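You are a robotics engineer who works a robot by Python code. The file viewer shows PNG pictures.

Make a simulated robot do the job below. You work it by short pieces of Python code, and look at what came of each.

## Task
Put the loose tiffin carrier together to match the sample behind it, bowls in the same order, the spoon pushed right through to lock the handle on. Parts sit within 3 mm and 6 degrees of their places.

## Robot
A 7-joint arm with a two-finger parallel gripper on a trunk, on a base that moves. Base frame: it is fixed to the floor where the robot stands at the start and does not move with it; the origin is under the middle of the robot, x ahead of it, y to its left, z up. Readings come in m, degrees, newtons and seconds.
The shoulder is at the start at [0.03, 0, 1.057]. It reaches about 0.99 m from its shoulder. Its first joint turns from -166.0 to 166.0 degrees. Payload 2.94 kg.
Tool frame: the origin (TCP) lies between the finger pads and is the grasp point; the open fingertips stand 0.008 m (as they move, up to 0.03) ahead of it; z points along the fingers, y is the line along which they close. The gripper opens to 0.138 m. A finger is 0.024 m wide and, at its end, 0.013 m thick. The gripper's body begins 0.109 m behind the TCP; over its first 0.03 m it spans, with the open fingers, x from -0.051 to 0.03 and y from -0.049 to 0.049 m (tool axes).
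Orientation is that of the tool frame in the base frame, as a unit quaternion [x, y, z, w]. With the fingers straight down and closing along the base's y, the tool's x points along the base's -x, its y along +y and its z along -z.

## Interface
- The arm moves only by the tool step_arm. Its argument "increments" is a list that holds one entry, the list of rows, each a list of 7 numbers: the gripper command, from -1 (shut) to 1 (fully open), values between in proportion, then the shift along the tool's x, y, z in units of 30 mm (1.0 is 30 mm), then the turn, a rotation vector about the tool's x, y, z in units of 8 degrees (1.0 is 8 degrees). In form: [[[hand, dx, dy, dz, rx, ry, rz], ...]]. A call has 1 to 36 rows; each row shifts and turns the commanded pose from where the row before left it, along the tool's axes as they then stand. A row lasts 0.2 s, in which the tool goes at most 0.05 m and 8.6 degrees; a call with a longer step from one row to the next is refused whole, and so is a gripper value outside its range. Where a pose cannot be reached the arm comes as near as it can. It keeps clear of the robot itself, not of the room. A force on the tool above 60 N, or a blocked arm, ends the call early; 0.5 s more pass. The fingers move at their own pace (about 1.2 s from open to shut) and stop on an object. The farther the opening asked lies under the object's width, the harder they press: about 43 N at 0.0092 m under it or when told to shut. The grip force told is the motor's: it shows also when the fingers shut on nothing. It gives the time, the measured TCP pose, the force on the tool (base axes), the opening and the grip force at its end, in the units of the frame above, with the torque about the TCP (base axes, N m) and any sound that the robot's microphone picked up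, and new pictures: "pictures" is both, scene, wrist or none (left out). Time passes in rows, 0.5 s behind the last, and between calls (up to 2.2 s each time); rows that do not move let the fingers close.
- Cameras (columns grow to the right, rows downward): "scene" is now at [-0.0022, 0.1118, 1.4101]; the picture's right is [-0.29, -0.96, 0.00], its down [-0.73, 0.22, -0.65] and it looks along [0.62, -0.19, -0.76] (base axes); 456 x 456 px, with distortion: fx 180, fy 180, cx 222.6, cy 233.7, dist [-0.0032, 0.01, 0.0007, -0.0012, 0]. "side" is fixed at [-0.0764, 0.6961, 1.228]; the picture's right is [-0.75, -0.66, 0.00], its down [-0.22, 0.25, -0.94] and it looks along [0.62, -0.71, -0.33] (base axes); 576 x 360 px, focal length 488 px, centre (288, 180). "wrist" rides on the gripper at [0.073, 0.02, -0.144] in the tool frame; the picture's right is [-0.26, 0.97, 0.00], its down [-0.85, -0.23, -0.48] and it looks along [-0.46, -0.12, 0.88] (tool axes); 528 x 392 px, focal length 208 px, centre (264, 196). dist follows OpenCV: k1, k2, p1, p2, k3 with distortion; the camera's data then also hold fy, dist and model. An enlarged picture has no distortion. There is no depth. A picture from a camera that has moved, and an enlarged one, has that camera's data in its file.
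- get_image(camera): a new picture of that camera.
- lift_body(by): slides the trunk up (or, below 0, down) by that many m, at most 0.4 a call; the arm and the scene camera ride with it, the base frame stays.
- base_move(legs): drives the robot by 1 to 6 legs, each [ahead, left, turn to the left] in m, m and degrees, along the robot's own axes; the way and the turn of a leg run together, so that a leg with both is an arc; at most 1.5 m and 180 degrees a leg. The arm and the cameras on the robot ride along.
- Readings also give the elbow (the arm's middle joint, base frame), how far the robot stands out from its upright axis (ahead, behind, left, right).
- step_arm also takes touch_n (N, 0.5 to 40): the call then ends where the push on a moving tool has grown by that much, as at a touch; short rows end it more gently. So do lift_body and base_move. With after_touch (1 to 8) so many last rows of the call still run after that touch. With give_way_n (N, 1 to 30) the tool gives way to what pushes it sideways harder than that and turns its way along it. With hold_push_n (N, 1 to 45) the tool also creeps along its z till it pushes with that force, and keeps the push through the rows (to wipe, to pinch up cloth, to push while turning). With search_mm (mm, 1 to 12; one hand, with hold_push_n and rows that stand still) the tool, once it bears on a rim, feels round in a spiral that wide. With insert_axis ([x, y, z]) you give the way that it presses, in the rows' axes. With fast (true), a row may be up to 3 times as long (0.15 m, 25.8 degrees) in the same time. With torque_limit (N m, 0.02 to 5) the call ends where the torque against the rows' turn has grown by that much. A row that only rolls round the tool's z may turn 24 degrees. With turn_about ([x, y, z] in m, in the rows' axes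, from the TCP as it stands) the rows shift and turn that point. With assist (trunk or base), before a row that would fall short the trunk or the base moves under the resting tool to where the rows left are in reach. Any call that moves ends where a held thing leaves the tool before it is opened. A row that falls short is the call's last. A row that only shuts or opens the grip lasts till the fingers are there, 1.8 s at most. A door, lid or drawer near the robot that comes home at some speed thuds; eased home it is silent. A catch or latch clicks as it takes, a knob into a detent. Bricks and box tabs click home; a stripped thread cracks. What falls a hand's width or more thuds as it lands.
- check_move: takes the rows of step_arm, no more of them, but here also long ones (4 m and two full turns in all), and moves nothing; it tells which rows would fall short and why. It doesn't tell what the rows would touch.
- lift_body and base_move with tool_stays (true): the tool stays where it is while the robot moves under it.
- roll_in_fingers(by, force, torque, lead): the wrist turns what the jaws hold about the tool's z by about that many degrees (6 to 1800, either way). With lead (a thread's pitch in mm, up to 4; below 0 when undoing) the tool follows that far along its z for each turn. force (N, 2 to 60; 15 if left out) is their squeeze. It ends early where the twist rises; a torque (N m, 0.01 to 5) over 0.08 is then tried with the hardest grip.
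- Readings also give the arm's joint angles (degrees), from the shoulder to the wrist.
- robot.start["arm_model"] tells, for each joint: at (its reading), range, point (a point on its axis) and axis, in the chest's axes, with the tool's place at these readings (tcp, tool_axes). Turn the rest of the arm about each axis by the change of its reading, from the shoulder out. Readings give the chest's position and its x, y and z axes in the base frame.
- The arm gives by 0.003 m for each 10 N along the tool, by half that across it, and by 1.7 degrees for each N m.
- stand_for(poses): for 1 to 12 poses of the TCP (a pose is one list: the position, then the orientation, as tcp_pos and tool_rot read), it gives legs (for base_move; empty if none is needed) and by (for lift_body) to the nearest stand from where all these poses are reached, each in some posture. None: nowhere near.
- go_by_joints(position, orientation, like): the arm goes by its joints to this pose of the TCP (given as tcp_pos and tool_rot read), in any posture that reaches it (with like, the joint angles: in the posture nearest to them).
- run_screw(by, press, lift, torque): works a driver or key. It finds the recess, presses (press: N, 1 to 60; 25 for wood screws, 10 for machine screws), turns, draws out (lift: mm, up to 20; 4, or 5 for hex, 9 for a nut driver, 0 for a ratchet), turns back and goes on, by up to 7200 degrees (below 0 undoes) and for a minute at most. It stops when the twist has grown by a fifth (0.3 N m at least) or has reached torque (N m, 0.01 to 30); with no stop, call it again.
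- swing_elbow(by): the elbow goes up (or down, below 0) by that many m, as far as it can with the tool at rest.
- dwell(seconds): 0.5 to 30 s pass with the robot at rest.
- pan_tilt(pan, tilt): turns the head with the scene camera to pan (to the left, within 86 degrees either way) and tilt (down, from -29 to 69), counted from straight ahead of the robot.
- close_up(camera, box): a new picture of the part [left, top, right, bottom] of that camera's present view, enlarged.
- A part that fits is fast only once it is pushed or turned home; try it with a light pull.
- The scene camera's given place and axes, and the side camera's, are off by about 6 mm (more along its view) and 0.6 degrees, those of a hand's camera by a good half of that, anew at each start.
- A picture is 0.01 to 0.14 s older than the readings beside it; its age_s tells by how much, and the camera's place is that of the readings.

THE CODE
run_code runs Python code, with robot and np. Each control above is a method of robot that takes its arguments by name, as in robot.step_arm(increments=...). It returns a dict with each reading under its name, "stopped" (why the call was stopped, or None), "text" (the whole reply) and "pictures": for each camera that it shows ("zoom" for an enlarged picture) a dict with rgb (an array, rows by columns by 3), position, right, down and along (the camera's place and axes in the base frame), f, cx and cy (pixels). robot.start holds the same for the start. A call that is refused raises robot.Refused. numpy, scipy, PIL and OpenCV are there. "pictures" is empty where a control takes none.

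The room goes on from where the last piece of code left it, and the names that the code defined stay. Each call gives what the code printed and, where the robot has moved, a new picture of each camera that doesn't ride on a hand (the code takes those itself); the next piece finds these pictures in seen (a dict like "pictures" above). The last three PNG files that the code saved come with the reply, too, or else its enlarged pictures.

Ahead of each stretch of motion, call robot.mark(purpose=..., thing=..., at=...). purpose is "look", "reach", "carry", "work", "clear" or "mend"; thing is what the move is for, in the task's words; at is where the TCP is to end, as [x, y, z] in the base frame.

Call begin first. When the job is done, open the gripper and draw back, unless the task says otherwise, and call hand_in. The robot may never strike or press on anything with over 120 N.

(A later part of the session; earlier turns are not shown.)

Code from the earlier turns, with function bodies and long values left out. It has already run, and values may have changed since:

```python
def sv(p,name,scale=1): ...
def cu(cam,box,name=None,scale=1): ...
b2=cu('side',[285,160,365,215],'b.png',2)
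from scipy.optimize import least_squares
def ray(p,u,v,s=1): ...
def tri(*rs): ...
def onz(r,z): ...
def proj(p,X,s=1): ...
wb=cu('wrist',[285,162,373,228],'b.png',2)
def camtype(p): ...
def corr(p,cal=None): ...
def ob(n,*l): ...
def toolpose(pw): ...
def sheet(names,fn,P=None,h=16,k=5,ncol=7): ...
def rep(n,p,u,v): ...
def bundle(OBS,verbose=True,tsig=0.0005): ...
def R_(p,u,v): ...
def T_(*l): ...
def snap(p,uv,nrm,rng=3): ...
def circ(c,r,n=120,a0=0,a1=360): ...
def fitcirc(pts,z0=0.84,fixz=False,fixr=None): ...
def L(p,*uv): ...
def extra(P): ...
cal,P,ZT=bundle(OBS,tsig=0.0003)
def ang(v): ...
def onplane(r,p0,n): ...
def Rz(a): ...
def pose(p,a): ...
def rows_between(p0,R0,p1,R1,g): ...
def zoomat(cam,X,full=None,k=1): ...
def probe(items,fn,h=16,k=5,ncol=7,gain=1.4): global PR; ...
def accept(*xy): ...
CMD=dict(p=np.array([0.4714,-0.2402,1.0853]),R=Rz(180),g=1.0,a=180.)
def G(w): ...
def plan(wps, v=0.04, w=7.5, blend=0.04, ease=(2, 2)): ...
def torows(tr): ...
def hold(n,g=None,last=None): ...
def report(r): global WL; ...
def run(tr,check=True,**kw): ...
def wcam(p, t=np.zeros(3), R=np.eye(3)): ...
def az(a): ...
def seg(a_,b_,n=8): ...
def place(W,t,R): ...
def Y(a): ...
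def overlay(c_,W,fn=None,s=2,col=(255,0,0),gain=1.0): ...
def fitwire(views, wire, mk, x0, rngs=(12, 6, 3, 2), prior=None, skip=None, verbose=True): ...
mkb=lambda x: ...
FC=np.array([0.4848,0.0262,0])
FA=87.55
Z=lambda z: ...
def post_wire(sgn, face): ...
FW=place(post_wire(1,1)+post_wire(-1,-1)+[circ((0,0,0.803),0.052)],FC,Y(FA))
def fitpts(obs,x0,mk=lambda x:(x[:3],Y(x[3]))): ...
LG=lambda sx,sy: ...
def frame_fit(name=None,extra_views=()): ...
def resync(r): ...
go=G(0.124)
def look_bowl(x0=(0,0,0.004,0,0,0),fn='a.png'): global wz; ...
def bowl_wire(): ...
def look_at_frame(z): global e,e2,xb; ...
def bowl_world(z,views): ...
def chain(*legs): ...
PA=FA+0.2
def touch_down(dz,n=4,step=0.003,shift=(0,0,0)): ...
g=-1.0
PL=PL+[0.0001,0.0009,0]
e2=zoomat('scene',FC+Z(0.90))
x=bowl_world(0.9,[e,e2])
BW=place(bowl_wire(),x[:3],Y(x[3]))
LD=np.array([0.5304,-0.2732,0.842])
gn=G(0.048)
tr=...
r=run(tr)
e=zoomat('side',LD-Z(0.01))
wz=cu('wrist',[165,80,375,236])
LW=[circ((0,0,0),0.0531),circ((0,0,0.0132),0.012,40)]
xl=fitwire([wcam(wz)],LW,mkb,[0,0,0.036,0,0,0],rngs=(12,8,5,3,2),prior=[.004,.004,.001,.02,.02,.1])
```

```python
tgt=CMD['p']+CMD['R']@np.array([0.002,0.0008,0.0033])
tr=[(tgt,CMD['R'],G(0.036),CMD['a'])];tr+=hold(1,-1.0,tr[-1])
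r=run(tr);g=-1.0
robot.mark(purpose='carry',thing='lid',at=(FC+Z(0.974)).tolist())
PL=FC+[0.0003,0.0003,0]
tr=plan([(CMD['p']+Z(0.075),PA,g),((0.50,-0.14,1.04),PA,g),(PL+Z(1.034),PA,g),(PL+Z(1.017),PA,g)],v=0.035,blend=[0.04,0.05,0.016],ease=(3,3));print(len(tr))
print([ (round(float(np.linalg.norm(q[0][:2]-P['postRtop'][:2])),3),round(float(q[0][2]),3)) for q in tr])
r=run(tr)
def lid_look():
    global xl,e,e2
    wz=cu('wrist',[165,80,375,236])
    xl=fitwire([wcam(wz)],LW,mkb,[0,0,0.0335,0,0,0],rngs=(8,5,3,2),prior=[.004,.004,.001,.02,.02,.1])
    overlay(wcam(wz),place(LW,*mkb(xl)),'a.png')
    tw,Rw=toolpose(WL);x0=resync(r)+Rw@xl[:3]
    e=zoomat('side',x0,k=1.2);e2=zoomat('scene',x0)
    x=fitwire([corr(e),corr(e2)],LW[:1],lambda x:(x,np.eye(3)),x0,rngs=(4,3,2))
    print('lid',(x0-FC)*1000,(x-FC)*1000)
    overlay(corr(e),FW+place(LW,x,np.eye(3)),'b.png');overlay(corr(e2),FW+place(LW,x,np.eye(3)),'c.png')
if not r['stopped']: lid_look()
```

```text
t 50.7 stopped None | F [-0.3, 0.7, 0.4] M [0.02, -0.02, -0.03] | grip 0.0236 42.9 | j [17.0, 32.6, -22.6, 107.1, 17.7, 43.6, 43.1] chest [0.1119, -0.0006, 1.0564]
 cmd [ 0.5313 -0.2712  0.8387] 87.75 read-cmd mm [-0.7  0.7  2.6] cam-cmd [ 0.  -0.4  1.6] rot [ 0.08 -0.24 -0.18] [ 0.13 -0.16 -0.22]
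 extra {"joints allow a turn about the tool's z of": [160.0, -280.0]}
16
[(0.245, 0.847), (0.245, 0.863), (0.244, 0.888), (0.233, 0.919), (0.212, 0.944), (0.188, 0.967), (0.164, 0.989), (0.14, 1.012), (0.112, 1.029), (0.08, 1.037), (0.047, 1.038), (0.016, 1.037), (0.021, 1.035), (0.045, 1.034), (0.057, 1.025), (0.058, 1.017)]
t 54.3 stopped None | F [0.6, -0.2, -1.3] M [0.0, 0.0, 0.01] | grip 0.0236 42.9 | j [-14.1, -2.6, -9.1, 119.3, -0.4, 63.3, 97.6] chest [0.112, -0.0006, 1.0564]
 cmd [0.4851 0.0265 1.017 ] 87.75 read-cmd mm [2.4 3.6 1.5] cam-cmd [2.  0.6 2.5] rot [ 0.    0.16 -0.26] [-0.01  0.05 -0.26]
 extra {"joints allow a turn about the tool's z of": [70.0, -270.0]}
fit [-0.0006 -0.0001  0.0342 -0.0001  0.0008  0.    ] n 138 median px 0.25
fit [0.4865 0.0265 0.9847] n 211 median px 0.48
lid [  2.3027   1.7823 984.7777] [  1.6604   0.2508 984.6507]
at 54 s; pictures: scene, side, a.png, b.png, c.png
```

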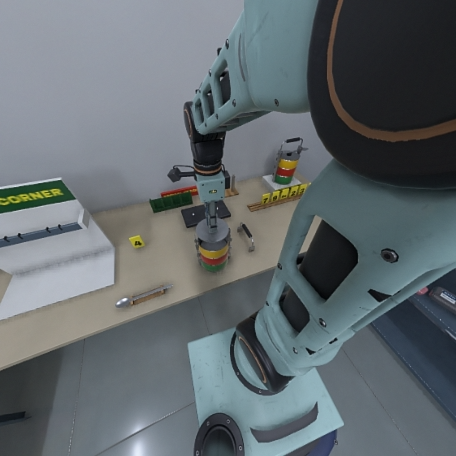

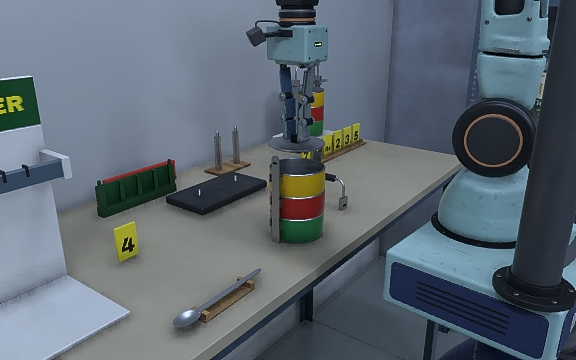

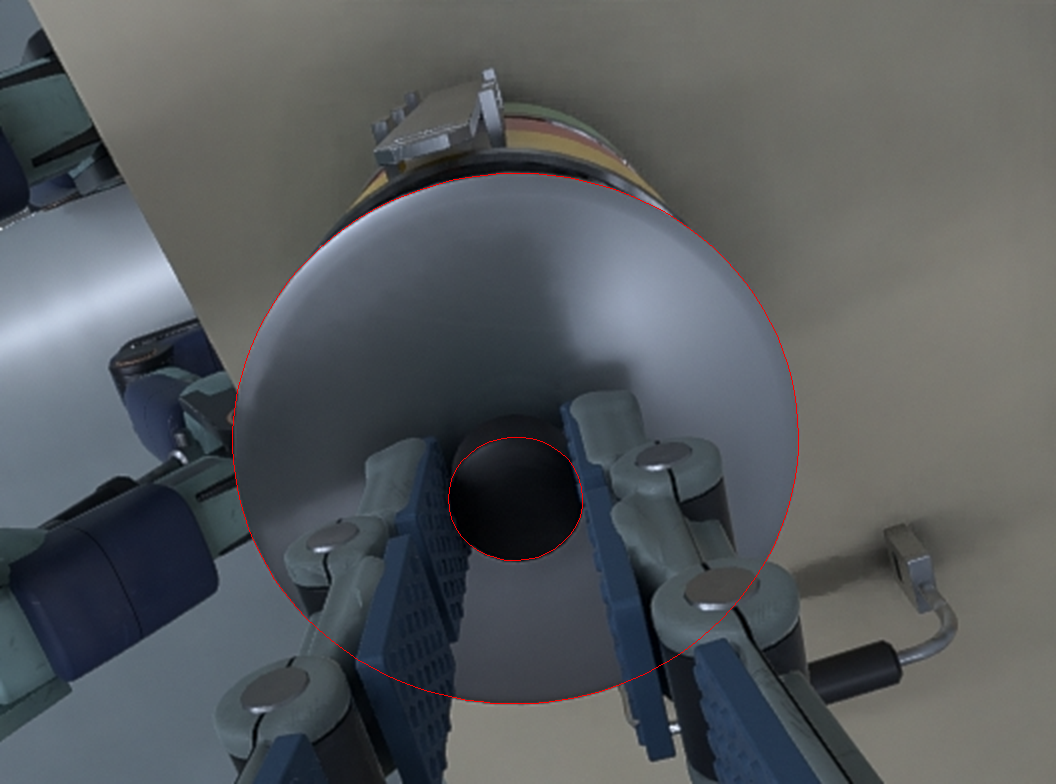

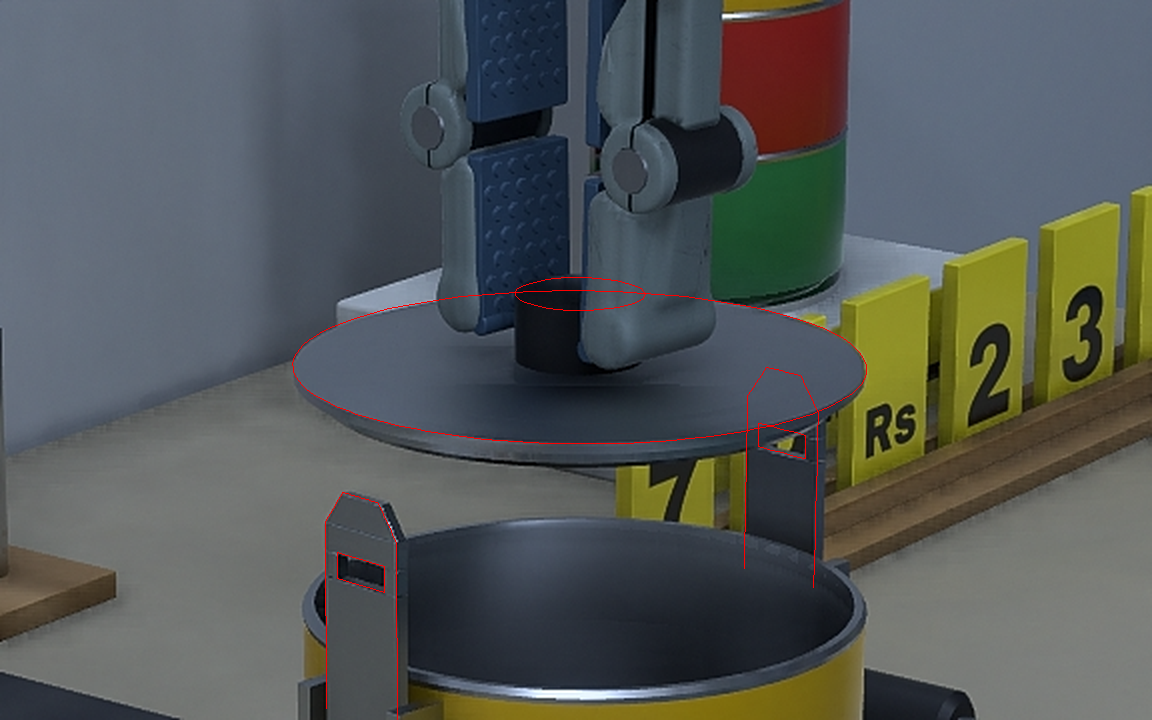

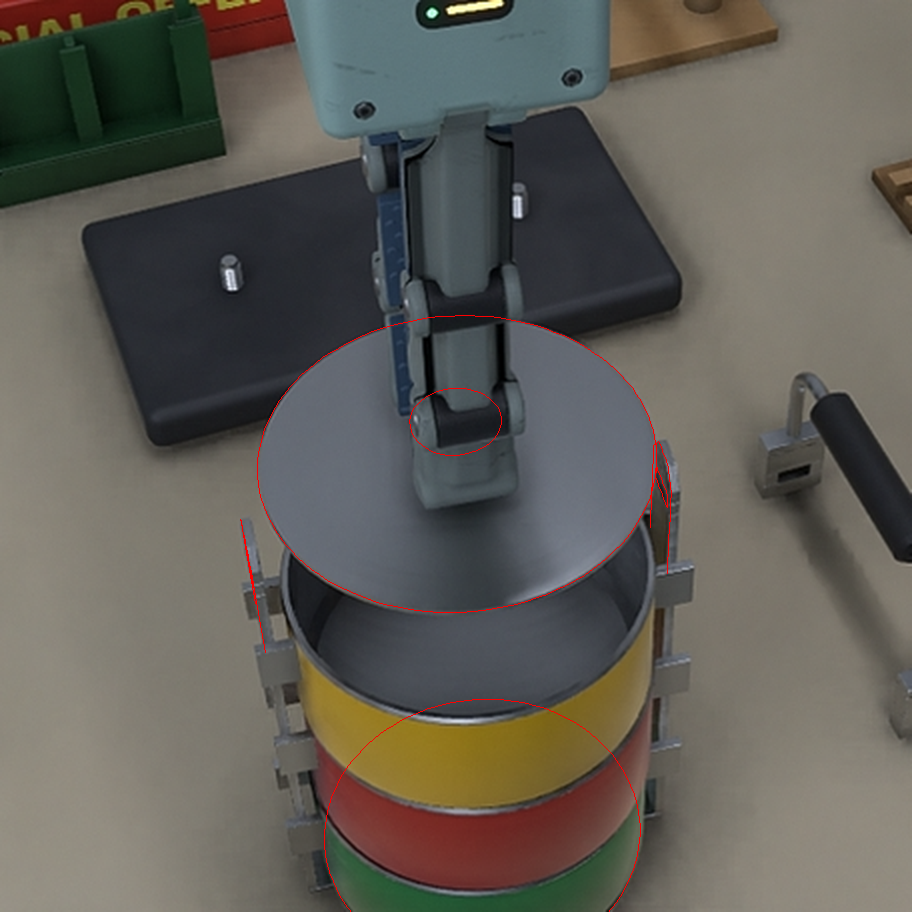

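```python
PL=PL+[-0.0014,-0.0007,0]
r=run(plan([(PL+Z(1.011),PA,g),(PL+Z(0.981),PA,g)],v=0.012,blend=0.003,ease=(1,1)))
r=touch_down(0.013)
lid_look()
```

```text
t 55.6 stopped None | F [0.9, 0.7, -0.9] M [0.03, 0.02, 0.0] | grip 0.0236 43.1 | j [-13.6, -0.4, -9.3, 123.6, 0.0, 56.8, 96.7] chest [0.112, -0.0006, 1.0564]
 cmd [0.4837 0.0258 0.981 ] 87.75 read-cmd mm [ 1.1 -0.3  0.9] cam-cmd [ 0.9 -0.7  0.5] rot [ 0.    0.16 -0.26] [ 0.08  0.06 -0.27]
 extra {"joints allow a turn about the tool's z of": [70.0, -270.0]}
t 56.8 stopped stopped in row 4: the force on the tool changed by as much as was asked; the commanded pose now lies on the row's line, as far along as the tool got | F [0.3, -0.3, 0.0] M [0.03, 0.01, 0.04] | grip 0.0236 43.1 | j [-13.6, -0.2, -9.2, 124.0, 0.0, 56.2, 96.8] chest [0.112, -0.0006, 1.0563]
 cmd [0.4837 0.0258 0.968 ] 87.75 read-cmd mm [-1.   2.5  9.9] cam-cmd [ 0.5  0.2 10.7] rot [ 0.    0.   -0.26] [ 0.12  0.04 -0.16]
 extra {"joints allow a turn about the tool's z of": [70.0, -260.0], 'stopped in row 4': "the force on the tool changed by as much as was asked; the commanded pose now lies on the row's line, as far along as the tool got"}
z now [0.4835 0.0272 0.9783]
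fit [-0.0007 -0.0001  0.0342  0.0002  0.0004  0.    ] n 134 median px 0.26
fit [0.4834 0.0244 0.9441] n 198 median px 0.48
lid [ -1.5195   0.3775 944.0787] [ -1.3716  -1.7776 944.0635]
at 57 s; pictures: scene, side, a.png, b.png, c.png
```

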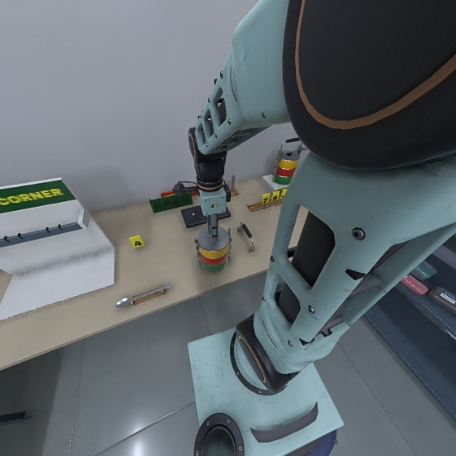

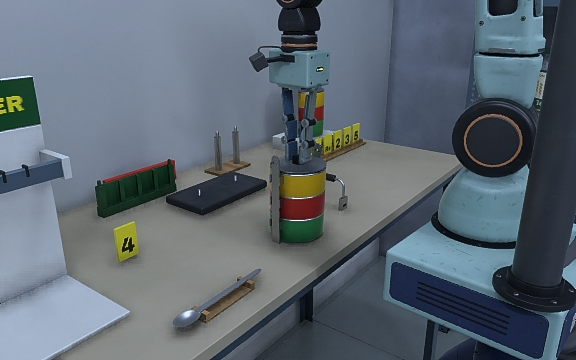

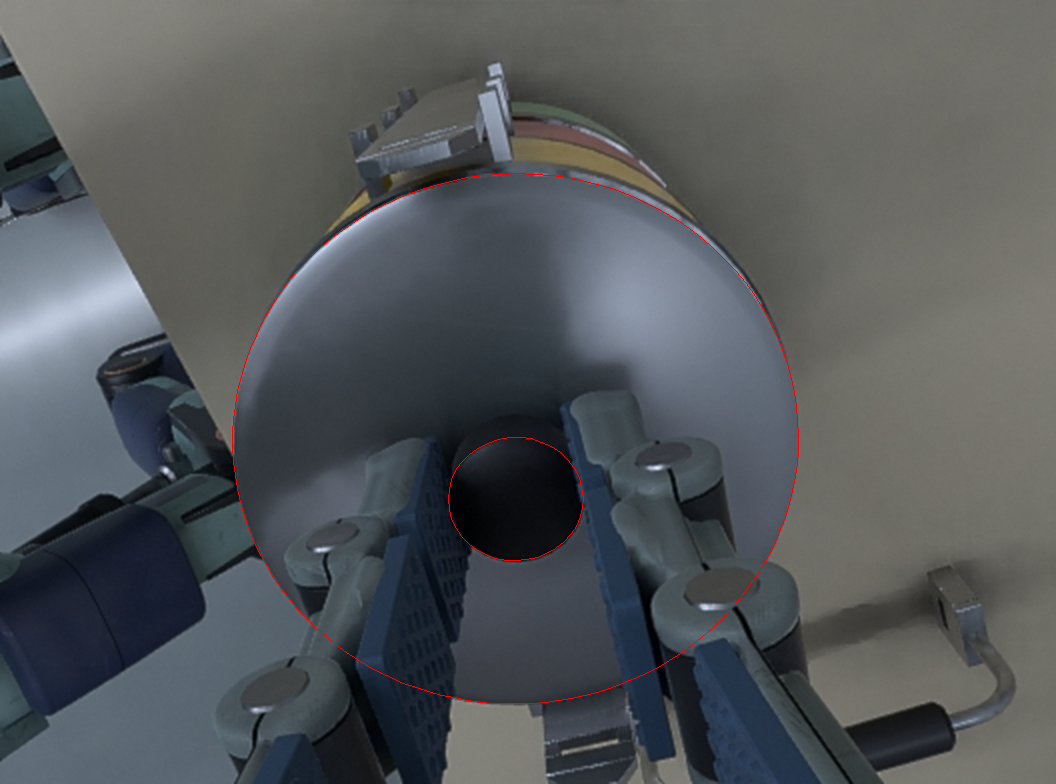

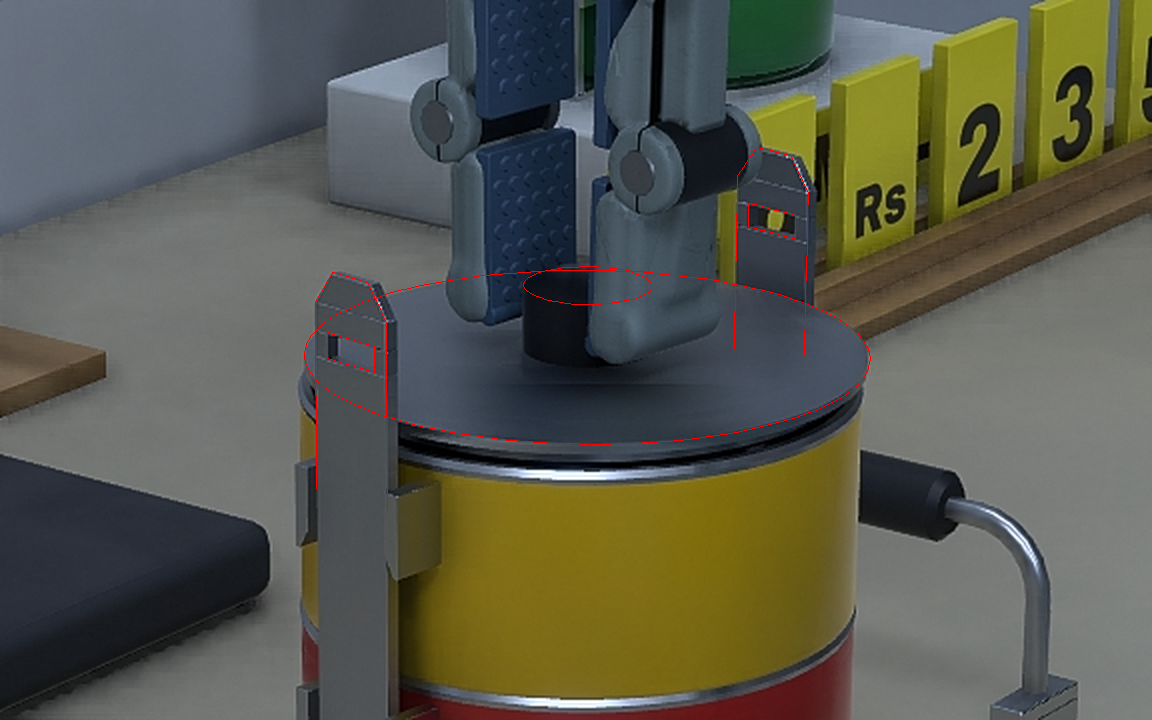

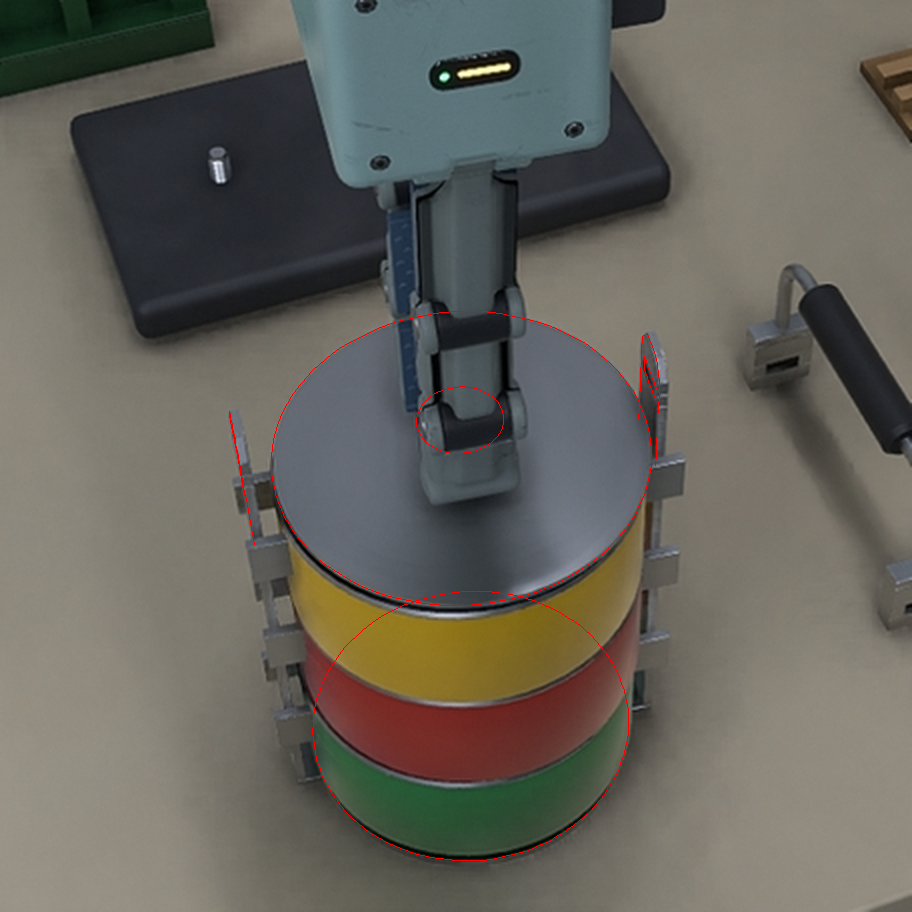

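```python
p0=CMD['p']+[0.0014,0.0012,0.0003]
tr=[(p0,CMD['R'],g,PA)]+[(p0-Z(0.0015*(i+1)),CMD['R'],g,PA) for i in range(5)]
r=run(tr,touch_n=4)
if r['stopped']: CMD['p'][2]=resync(r)[2]
lid_look()
```

```text
t 58.5 stopped stopped in row 6: the force on the tool changed by as much as was asked; the commanded pose now lies on the row's line, as far along as the tool got | F [-1.5, 0.4, 1.2] M [0.01, -0.05, 0.03] | grip 0.0236 43.6 | j [-13.7, 0.3, -9.1, 124.1, 0.1, 55.5, 96.9] chest [0.1118, -0.0006, 1.0564]
 cmd [0.4851 0.027  0.9711] 87.75 read-cmd mm [0.7 1.4 4.6] cam-cmd [0.4 0.4 4.5] rot [ 0.24 -0.09 -0.1 ] [ 0.11 -0.18 -0.14]
 extra {"joints allow a turn about the tool's z of": [70.0, -270.0], 'stopped in row 6': "the force on the tool changed by as much as was asked; the commanded pose now lies on the row's line, as far along as the tool got"}
fit [-0.0006 -0.0002  0.0341  0.0007  0.0006  0.    ] n 141 median px 0.26
fit [0.4856 0.0258 0.9409] n 175 median px 0.4
lid [  0.7468   1.1231 941.5472] [  0.7529  -0.3619 940.9189]
at 58 s; pictures: scene, side, a.png, b.png, c.png
```

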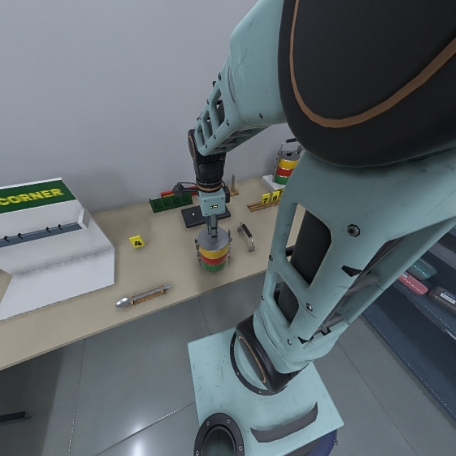

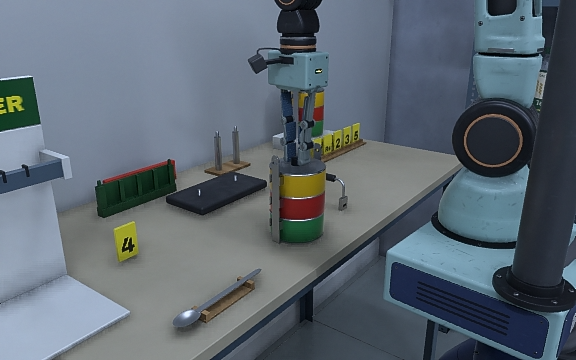

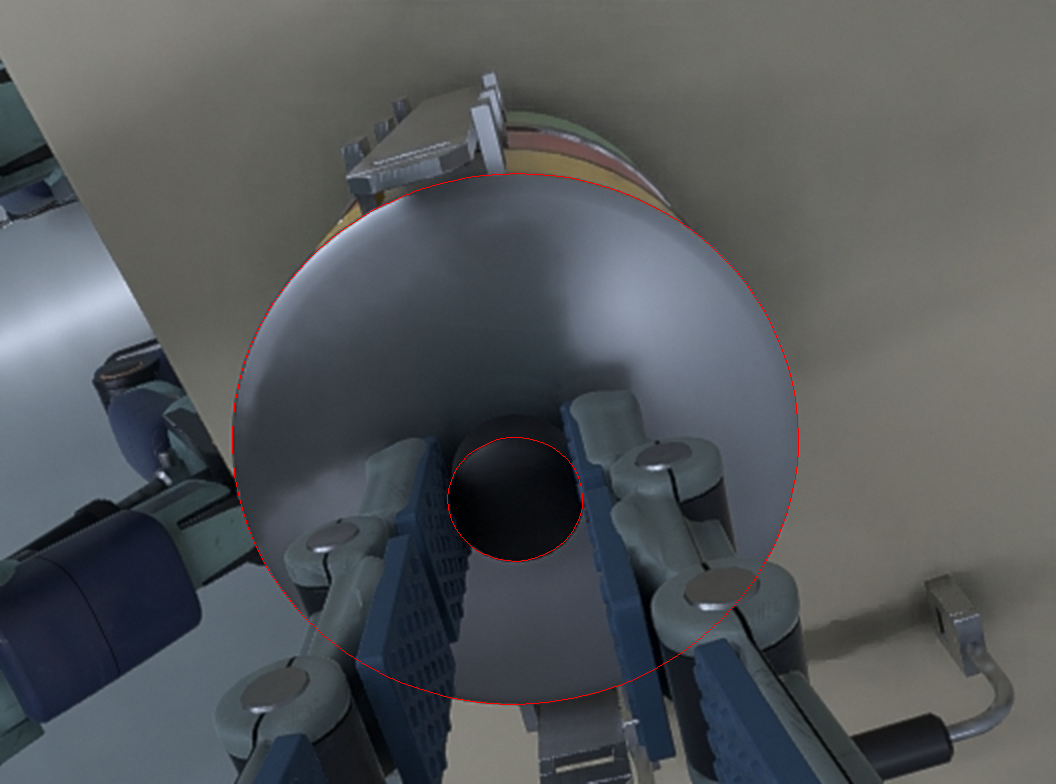

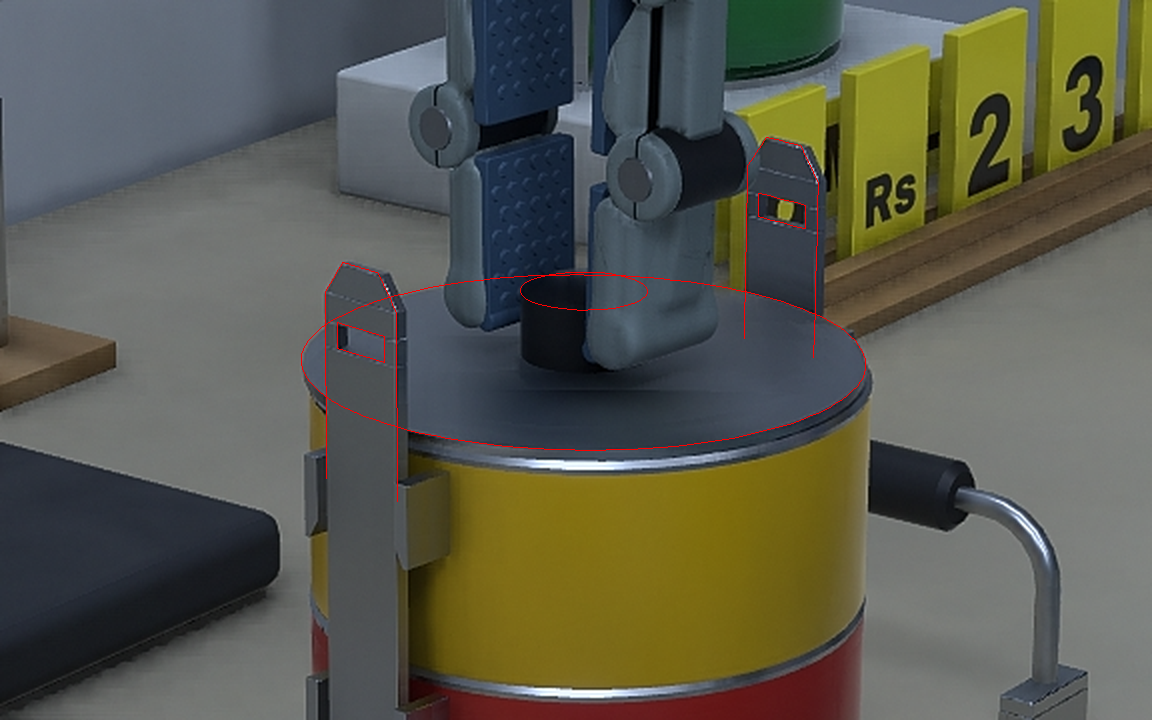

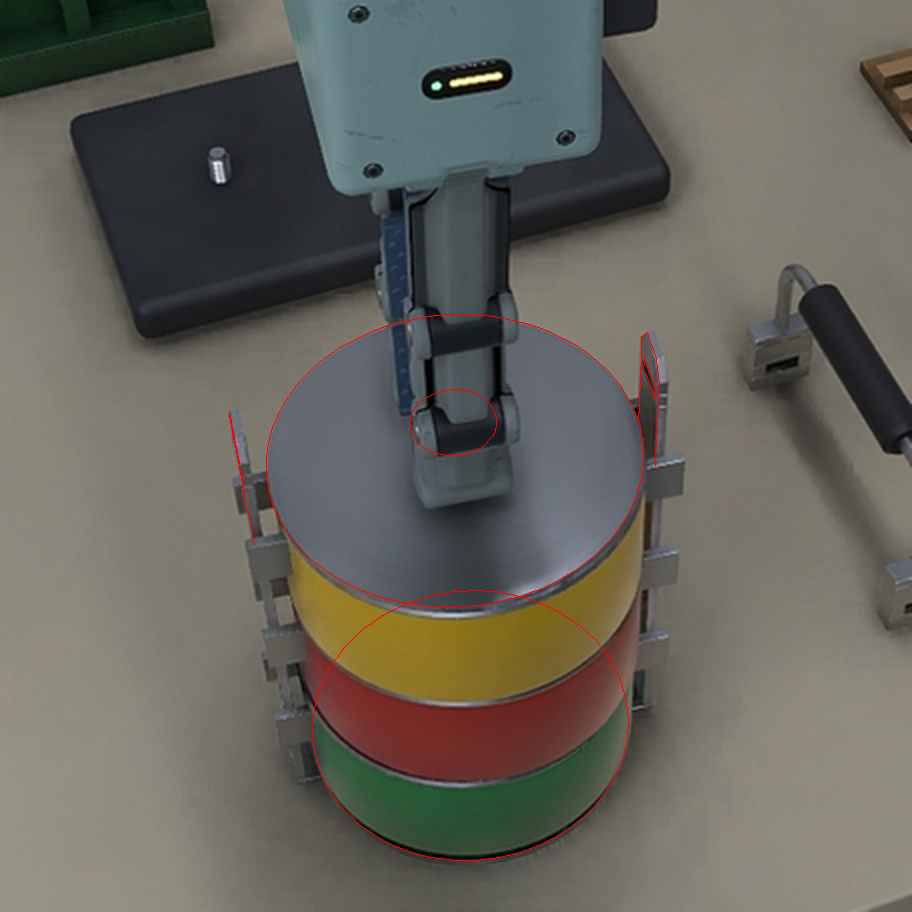

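```python
HC=np.array([0.543,-0.1277,0.8]);HA=3.8
for n,(p,u,v) in dict(top=(b2,560,160),bot=(b2,560,258),endn=(b2,712,247),wire=(b2,820,400),slot_tl=(b2,812,588)).items():
    X=onplane(R_(p,u,v),HC,az(HA+90));print(n,(X-HC)@Y(HA))
for n,(p,u,v) in dict(slot_tl=(b2,813,588),slot_bl=(b2,812,616),slot_tr=(b2,854,565),slot_br=(b2,853,592),tl=(b2,797,517),bl=(b2,792,668)).items():
    X=onplane(R_(p,u,v),HC-0.0618*az(HA),az(HA));print(n,(X-HC)@Y(HA))
def box_edges(c_,h):
    E=[]
    for ax in range(3):
        o=[i for i in range(3) if i!=ax]
        for s1_ in(-1,1):
            for s2_ in(-1,1):
                a_=np.zeros(3);a_[o[0]]=s1_*h[o[0]];a_[o[1]]=s2_*h[o[1]];d=np.zeros(3);d[ax]=h[ax]
                n1=np.zeros(3);n1[o[0]]=s1_;n2=np.zeros(3);n2[o[1]]=s2_
                E.append((seg(c_+a_-d,c_+a_+d,10),n1,n2))
    return E
def handle_wire(eye):
    # origin under the middle, at the sockets' mouths; eye in handle coords
    W=[]
    for sx in(1,-1):
        c_=np.array([sx*0.058,0,0.01375])
        for w,n1,n2 in box_edges(c_,[0.0038,0.0118,0.01375]):
            d=eye-w[5]
            if d@n1>0 or d@n2>0: W.append(w)
        xx=sx*0.058+0.0038*np.sign(eye[0]-sx*0.058);s_=[(-.006,.008),(-.006,.013),(.006,.013),(.006,.008),(-.006,.008)]
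        W+=[seg((xx,*s_[i]),(xx,*s_[i+1])) for i in range(4)]
    return W
def hw(c_,t,R): return place(handle_wire((c_['position']-t)@R),t,R)
overlay(corr(b2),hw(corr(b2),HC,Y(HA)),'a.png');overlay(corr(wb),hw(corr(wb),HC,Y(HA)),'b.png')
```

```text
top [-0.0054  0.      0.0749]
bot [-0.0059 -0.      0.0573]
endn [-0.036  -0.      0.0659]
wire [-0.0581  0.      0.0437]
slot_tl [-0.0581  0.      0.0098]
slot_tl [-0.0618  0.0059  0.0127]
slot_bl [-0.0618  0.0058  0.0076]
slot_tr [-0.0618 -0.0073  0.0125]
slot_br [-0.0618 -0.0074  0.0075]
tl [-0.0618  0.0121  0.0275]
bl [-0.0618  0.0117  0.0001]
at 58 s; pictures: a.png, b.png
```

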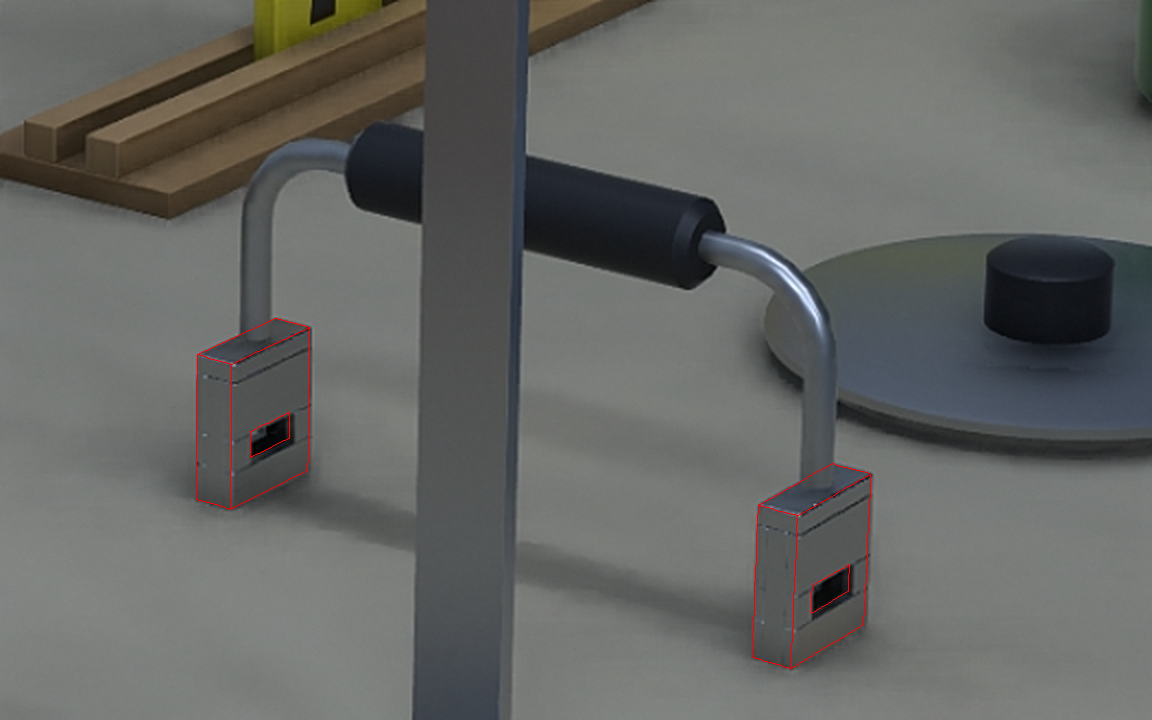

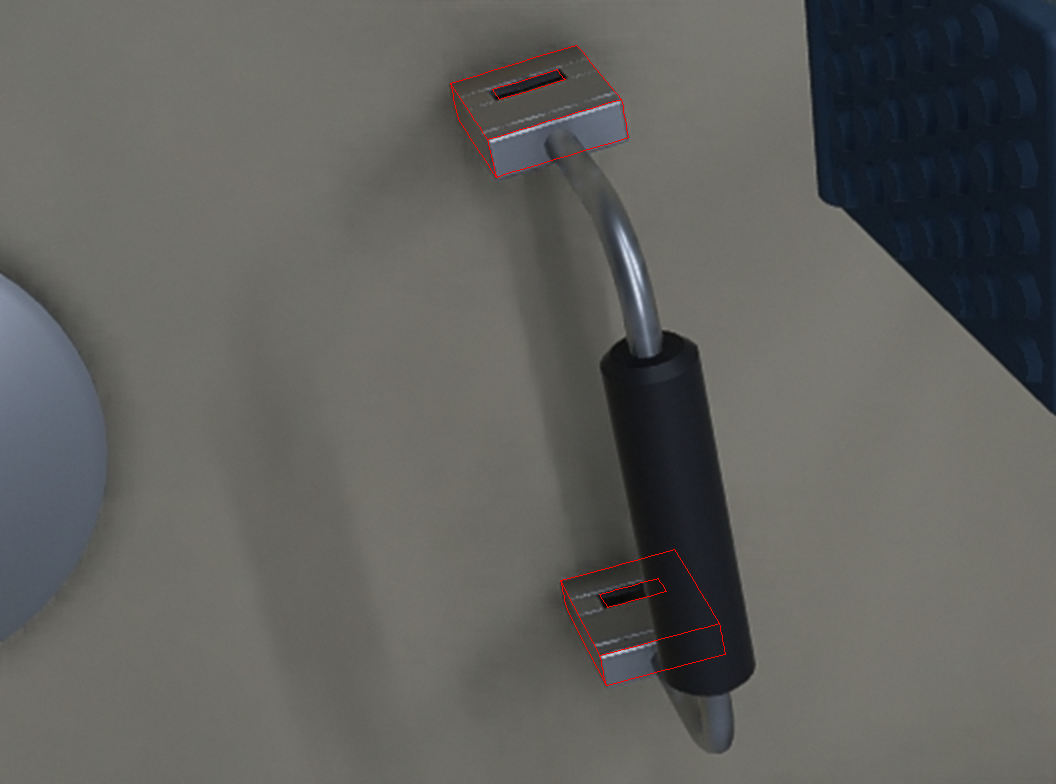

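```python
gn=G(0.044)
robot.mark(purpose='clear',thing='lid',at=(FC+Z(1.005)).tolist())
tr=hold(1,gn);CMD['g']=gn
tr+=plan([(np.r_[CMD['p'][:2],1.003],CMD['a'],gn)],ease=(1,0))
r=run(tr)
HG=HC+Z(0.0805)
robot.mark(purpose='reach',thing='handle',at=HG.tolist())
tr=plan([(FC+[0.006,-0.015,1.026],100,gn),(HG+Z(0.125),172,gn),(HG+Z(0.045),183.8,gn),(HG,183.8,gn)],blend=[0.02,0.05,0.015],ease=(1,3));print(len(tr))
r=run(tr)
def fit_handle(views,mk,x0,rngs=(8,5,3,2),prior=None):
    x=np.array(x0,float)
    for rng in rngs:
        t,R=mk(x);data=[]
        for c_ in views:
            for wl in handle_wire((c_['position']-t)@R):
                uv=proj(c_,wl@R.T+t);tg=np.gradient(uv,axis=0);tg/=np.linalg.norm(tg,axis=1)[:,None]+1e-9;nr=np.stack([-tg[:,1],tg[:,0]],1)
                q,ok=snap(c_,uv,nr,rng);ok[0]=ok[-1]=False
                if ok.any(): data.append((c_,wl[ok],q[ok],nr[ok]))
        def f(x):
            t,R=mk(x);o=[((proj(c_,wl@R.T+t)-q)*nr).sum(1) for c_,wl,q,nr in data]
            if prior is not None: o.append((x-x0)/prior)
            return np.concatenate(o)
        s=least_squares(f,x,loss='cauchy',f_scale=max(0.5,rng/4),x_scale='jac');x=s.x
    print('fit',x,'n',len(s.fun),'median px',np.round(np.median(np.abs(s.fun)),2));return x
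wz=cu('wrist',[165,80,375,236])
xh=fit_handle([wcam(wz)],mkb,[0,0,0.081,0,0,0],prior=[.003,.003,.001,.1,.1,.5])
overlay(wcam(wz),hw(wcam(wz),*mkb(xh)),'a.png')
e=zoomat('side',HG,k=1.2);sv(e,'b.png',2)
```

```text
t 59.8 stopped None | F [-0.9, -0.4, 0.1] M [0.01, 0.01, -0.01] | grip 0.0433 0.1 | j [-13.7, -1.8, -8.9, 121.4, -0.3, 60.3, 97.4] chest [0.112, -0.0006, 1.0564]
 cmd [0.4851 0.027  1.003 ] 87.75 read-cmd mm [ 0.2  2.  -1.2] cam-cmd [ 0.2  0.8 -1.1] rot [ 0.24 -0.09 -0.1 ] [ 0.09 -0.17 -0.16]
 extra {"joints allow a turn about the tool's z of": [70.0, -270.0]}
17
t 63.7 stopped None | F [0.4, 0.8, -0.5] M [0.01, -0.01, 0.02] | grip 0.0433 0.0 | j [5.6, 20.6, -14.1, 116.7, 7.2, 43.4, -27.6] chest [0.1119, -0.0006, 1.0564]
 cmd [ 0.543  -0.1277  0.8805] 183.8 read-cmd mm [-1.3  0.3 -0.6] cam-cmd [-0.1 -1.2  0.2] rot [ 0.01 -0.23 -0.36] [-0.01 -0.07 -0.41]
 extra {"joints allow a turn about the tool's z of": [250.0, -200.0]}
fit [-0.0005  0.0017  0.0797  0.0131 -2.9026 -0.5067] n 125 median px 0.47
at 64 s; pictures: scene, side, a.png, b.png
```

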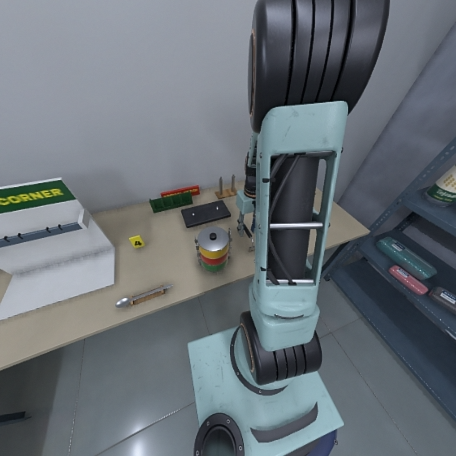

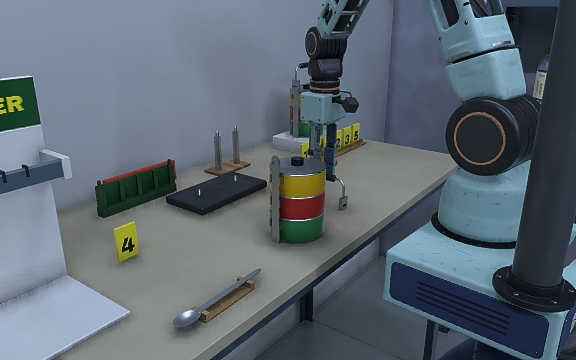

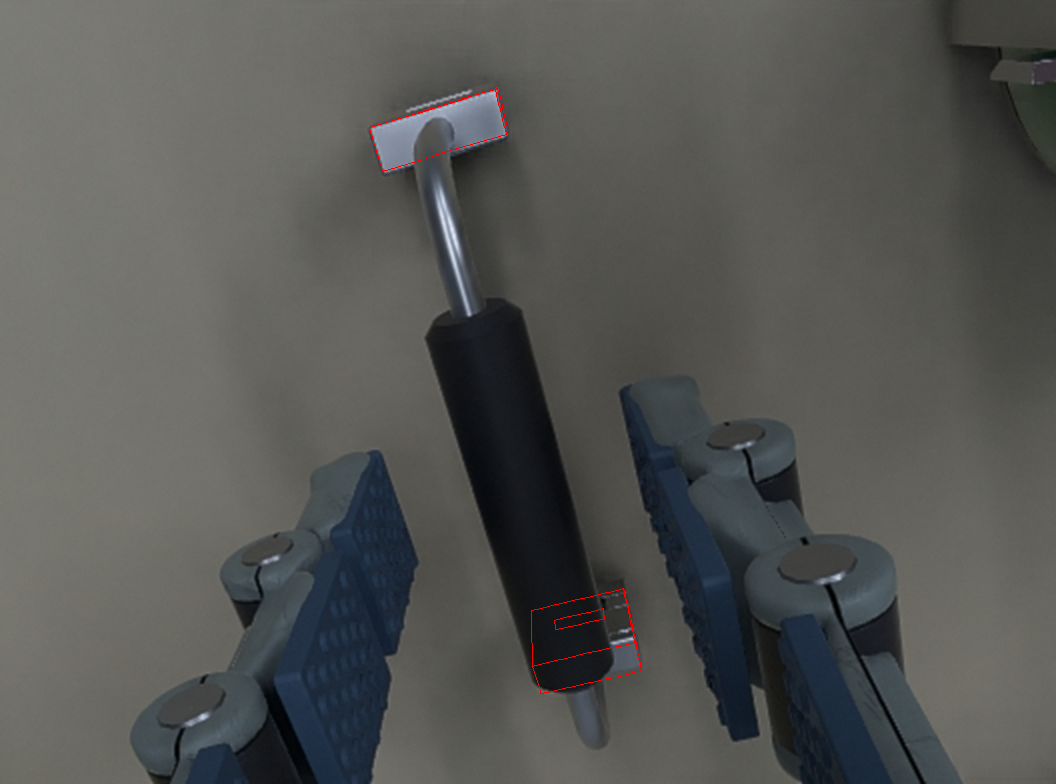

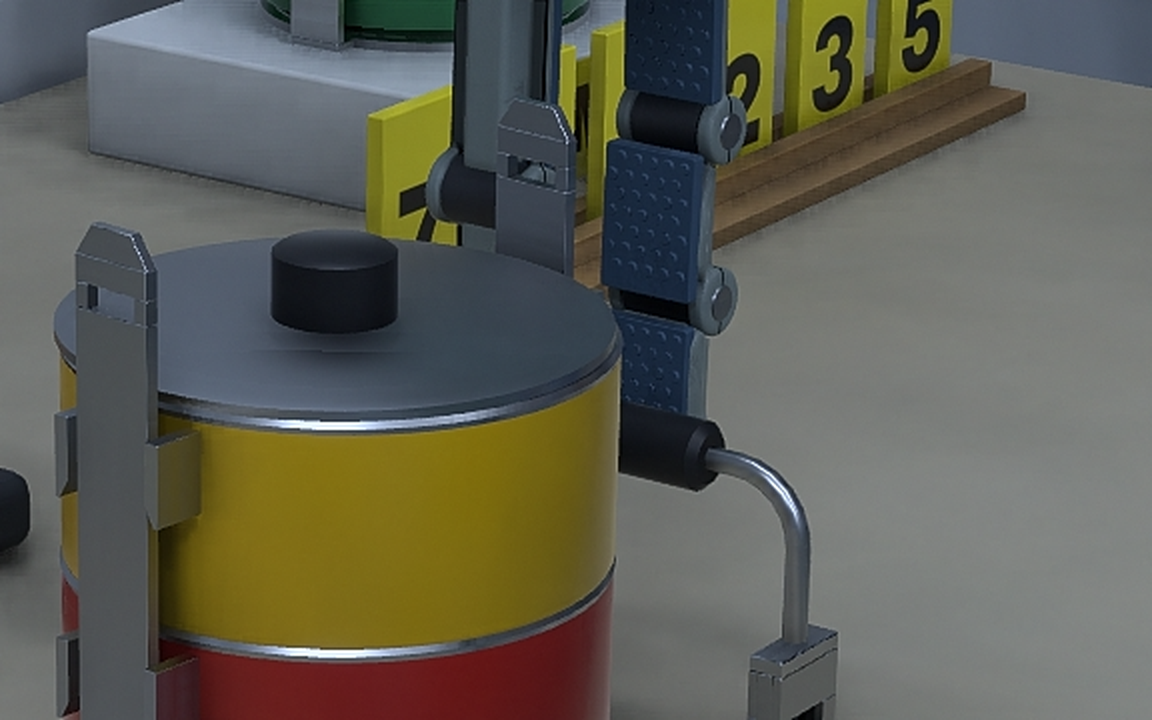

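```python
ef=zoomat('side',FC+Z(0.96));ef2=zoomat('scene',FC+Z(0.96))
xf=fitwire([corr(ef),corr(ef2)],post_wire(1,1)+post_wire(-1,-1),lambda x:(x[:3],Y(x[3])),[*FC,FA],rngs=(2,1.5),prior=[.0005,.0005,.0001,.3])
tgt=CMD['p']+CMD['R']@np.array([0,0.0014,0])
tr=[(tgt,Rz(184.1),G(0.03),184.1)];tr+=hold(1,-1.0,tr[-1])
r=run(tr);g=-1.0
wz=cu('wrist',[165,80,375,236])
xh=fit_handle([wcam(wz)],mkb,[0.001,0,0.080,0,0,0],prior=[.003,.003,.0003,.1,.01,.5])
overlay(wcam(wz),hw(wcam(wz),*mkb(xh)),'a.png');wzh=wz
robot.mark(purpose='carry',thing='handle',at=(FC+Z(1.028)).tolist())
PL=FC+[0,-0.0005,0]
tr=plan([(CMD['p']+Z(0.08),178,g),((0.535,-0.105,1.082),140,g),(PL+Z(1.078),PA,g),(PL+Z(1.059),PA,g)],v=0.033,blend=[0.04,0.045,0.016],ease=(3,3));print(len(tr))
print([ (round(float(min(np.linalg.norm((q[0]+s*0.058*q[1][:,0]-P['postRtop'])[:2]) for s in(1,-1))),3),round(float(q[0][2]-0.08),3)) for q in tr])
r=run(tr)
def handle_look():
    global e,e2,wz
    wz=cu('wrist',[165,80,375,236]);tw,Rw=toolpose(WL);t,R=mkb(xh);t=resync(r)+Rw@t;R=Rw@R
    e=zoomat('side',FC+Z(0.985));e2=zoomat('scene',FC+Z(0.985))
    overlay(corr(e),FW+hw(corr(e),t,R),'b.png');overlay(corr(e2),FW+hw(corr(e2),t,R),'c.png',s=3)
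    overlay(wcam(wz),hw(wcam(wz),*mkb(xh)),'a.png')
if not r['stopped']: handle_look()
```

```text
fit [ 0.485   0.0262 -0.0002 87.6367] n 206 median px 0.26
t 64.7 stopped None | F [0.9, 0.4, -0.2] M [-0.04, 0.01, 0.01] | grip 0.0158 43.0 | j [5.6, 20.6, -14.0, 116.7, 7.2, 43.4, -27.8] chest [0.1119, -0.0006, 1.0564]
 cmd [ 0.5429 -0.1263  0.8805] 184.1 read-cmd mm [-0.  -0.4 -1. ] cam-cmd [-0.  -2.1 -0.6] rot [ 0.   -0.11 -0.2 ] [-0.05 -0.04 -0.32]
 extra {"joints allow a turn about the tool's z of": [250.0, -200.0]}
fit [ 0.0004 -0.0016  0.08    1.318  -0.0003  1.1764] n 121 median px 0.58
18
[(0.098, 0.808), (0.097, 0.824), (0.095, 0.848), (0.089, 0.88), (0.078, 0.91), (0.067, 0.933), (0.056, 0.956), (0.044, 0.976), (0.029, 0.99), (0.011, 0.998), (0.012, 1.001), (0.033, 1.0), (0.054, 1.0), (0.05, 0.999), (0.028, 0.999), (0.011, 0.997), (0.001, 0.987), (0.001, 0.979)]
t 69.4 stopped None | F [0.7, 1.0, -0.2] M [-0.01, 0.0, 0.01] | grip 0.0158 42.8 | j [-33.2, -5.4, -27.1, 114.9, -2.4, 69.8, 99.1] chest [0.112, -0.0006, 1.0568]
 cmd [0.4848 0.0257 1.059 ] 87.75 read-cmd mm [ 1.4  0.8 -0.3] cam-cmd [ 2.2  1.2 -1.5] rot [ 0.16 -0.    0.14] [0.28 0.01 0.12]
 extra {"joints allow a turn about the tool's z of": [40.0, -330.0]}
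at 69 s; pictures: scene, side, b.png, c.png, a.png
```

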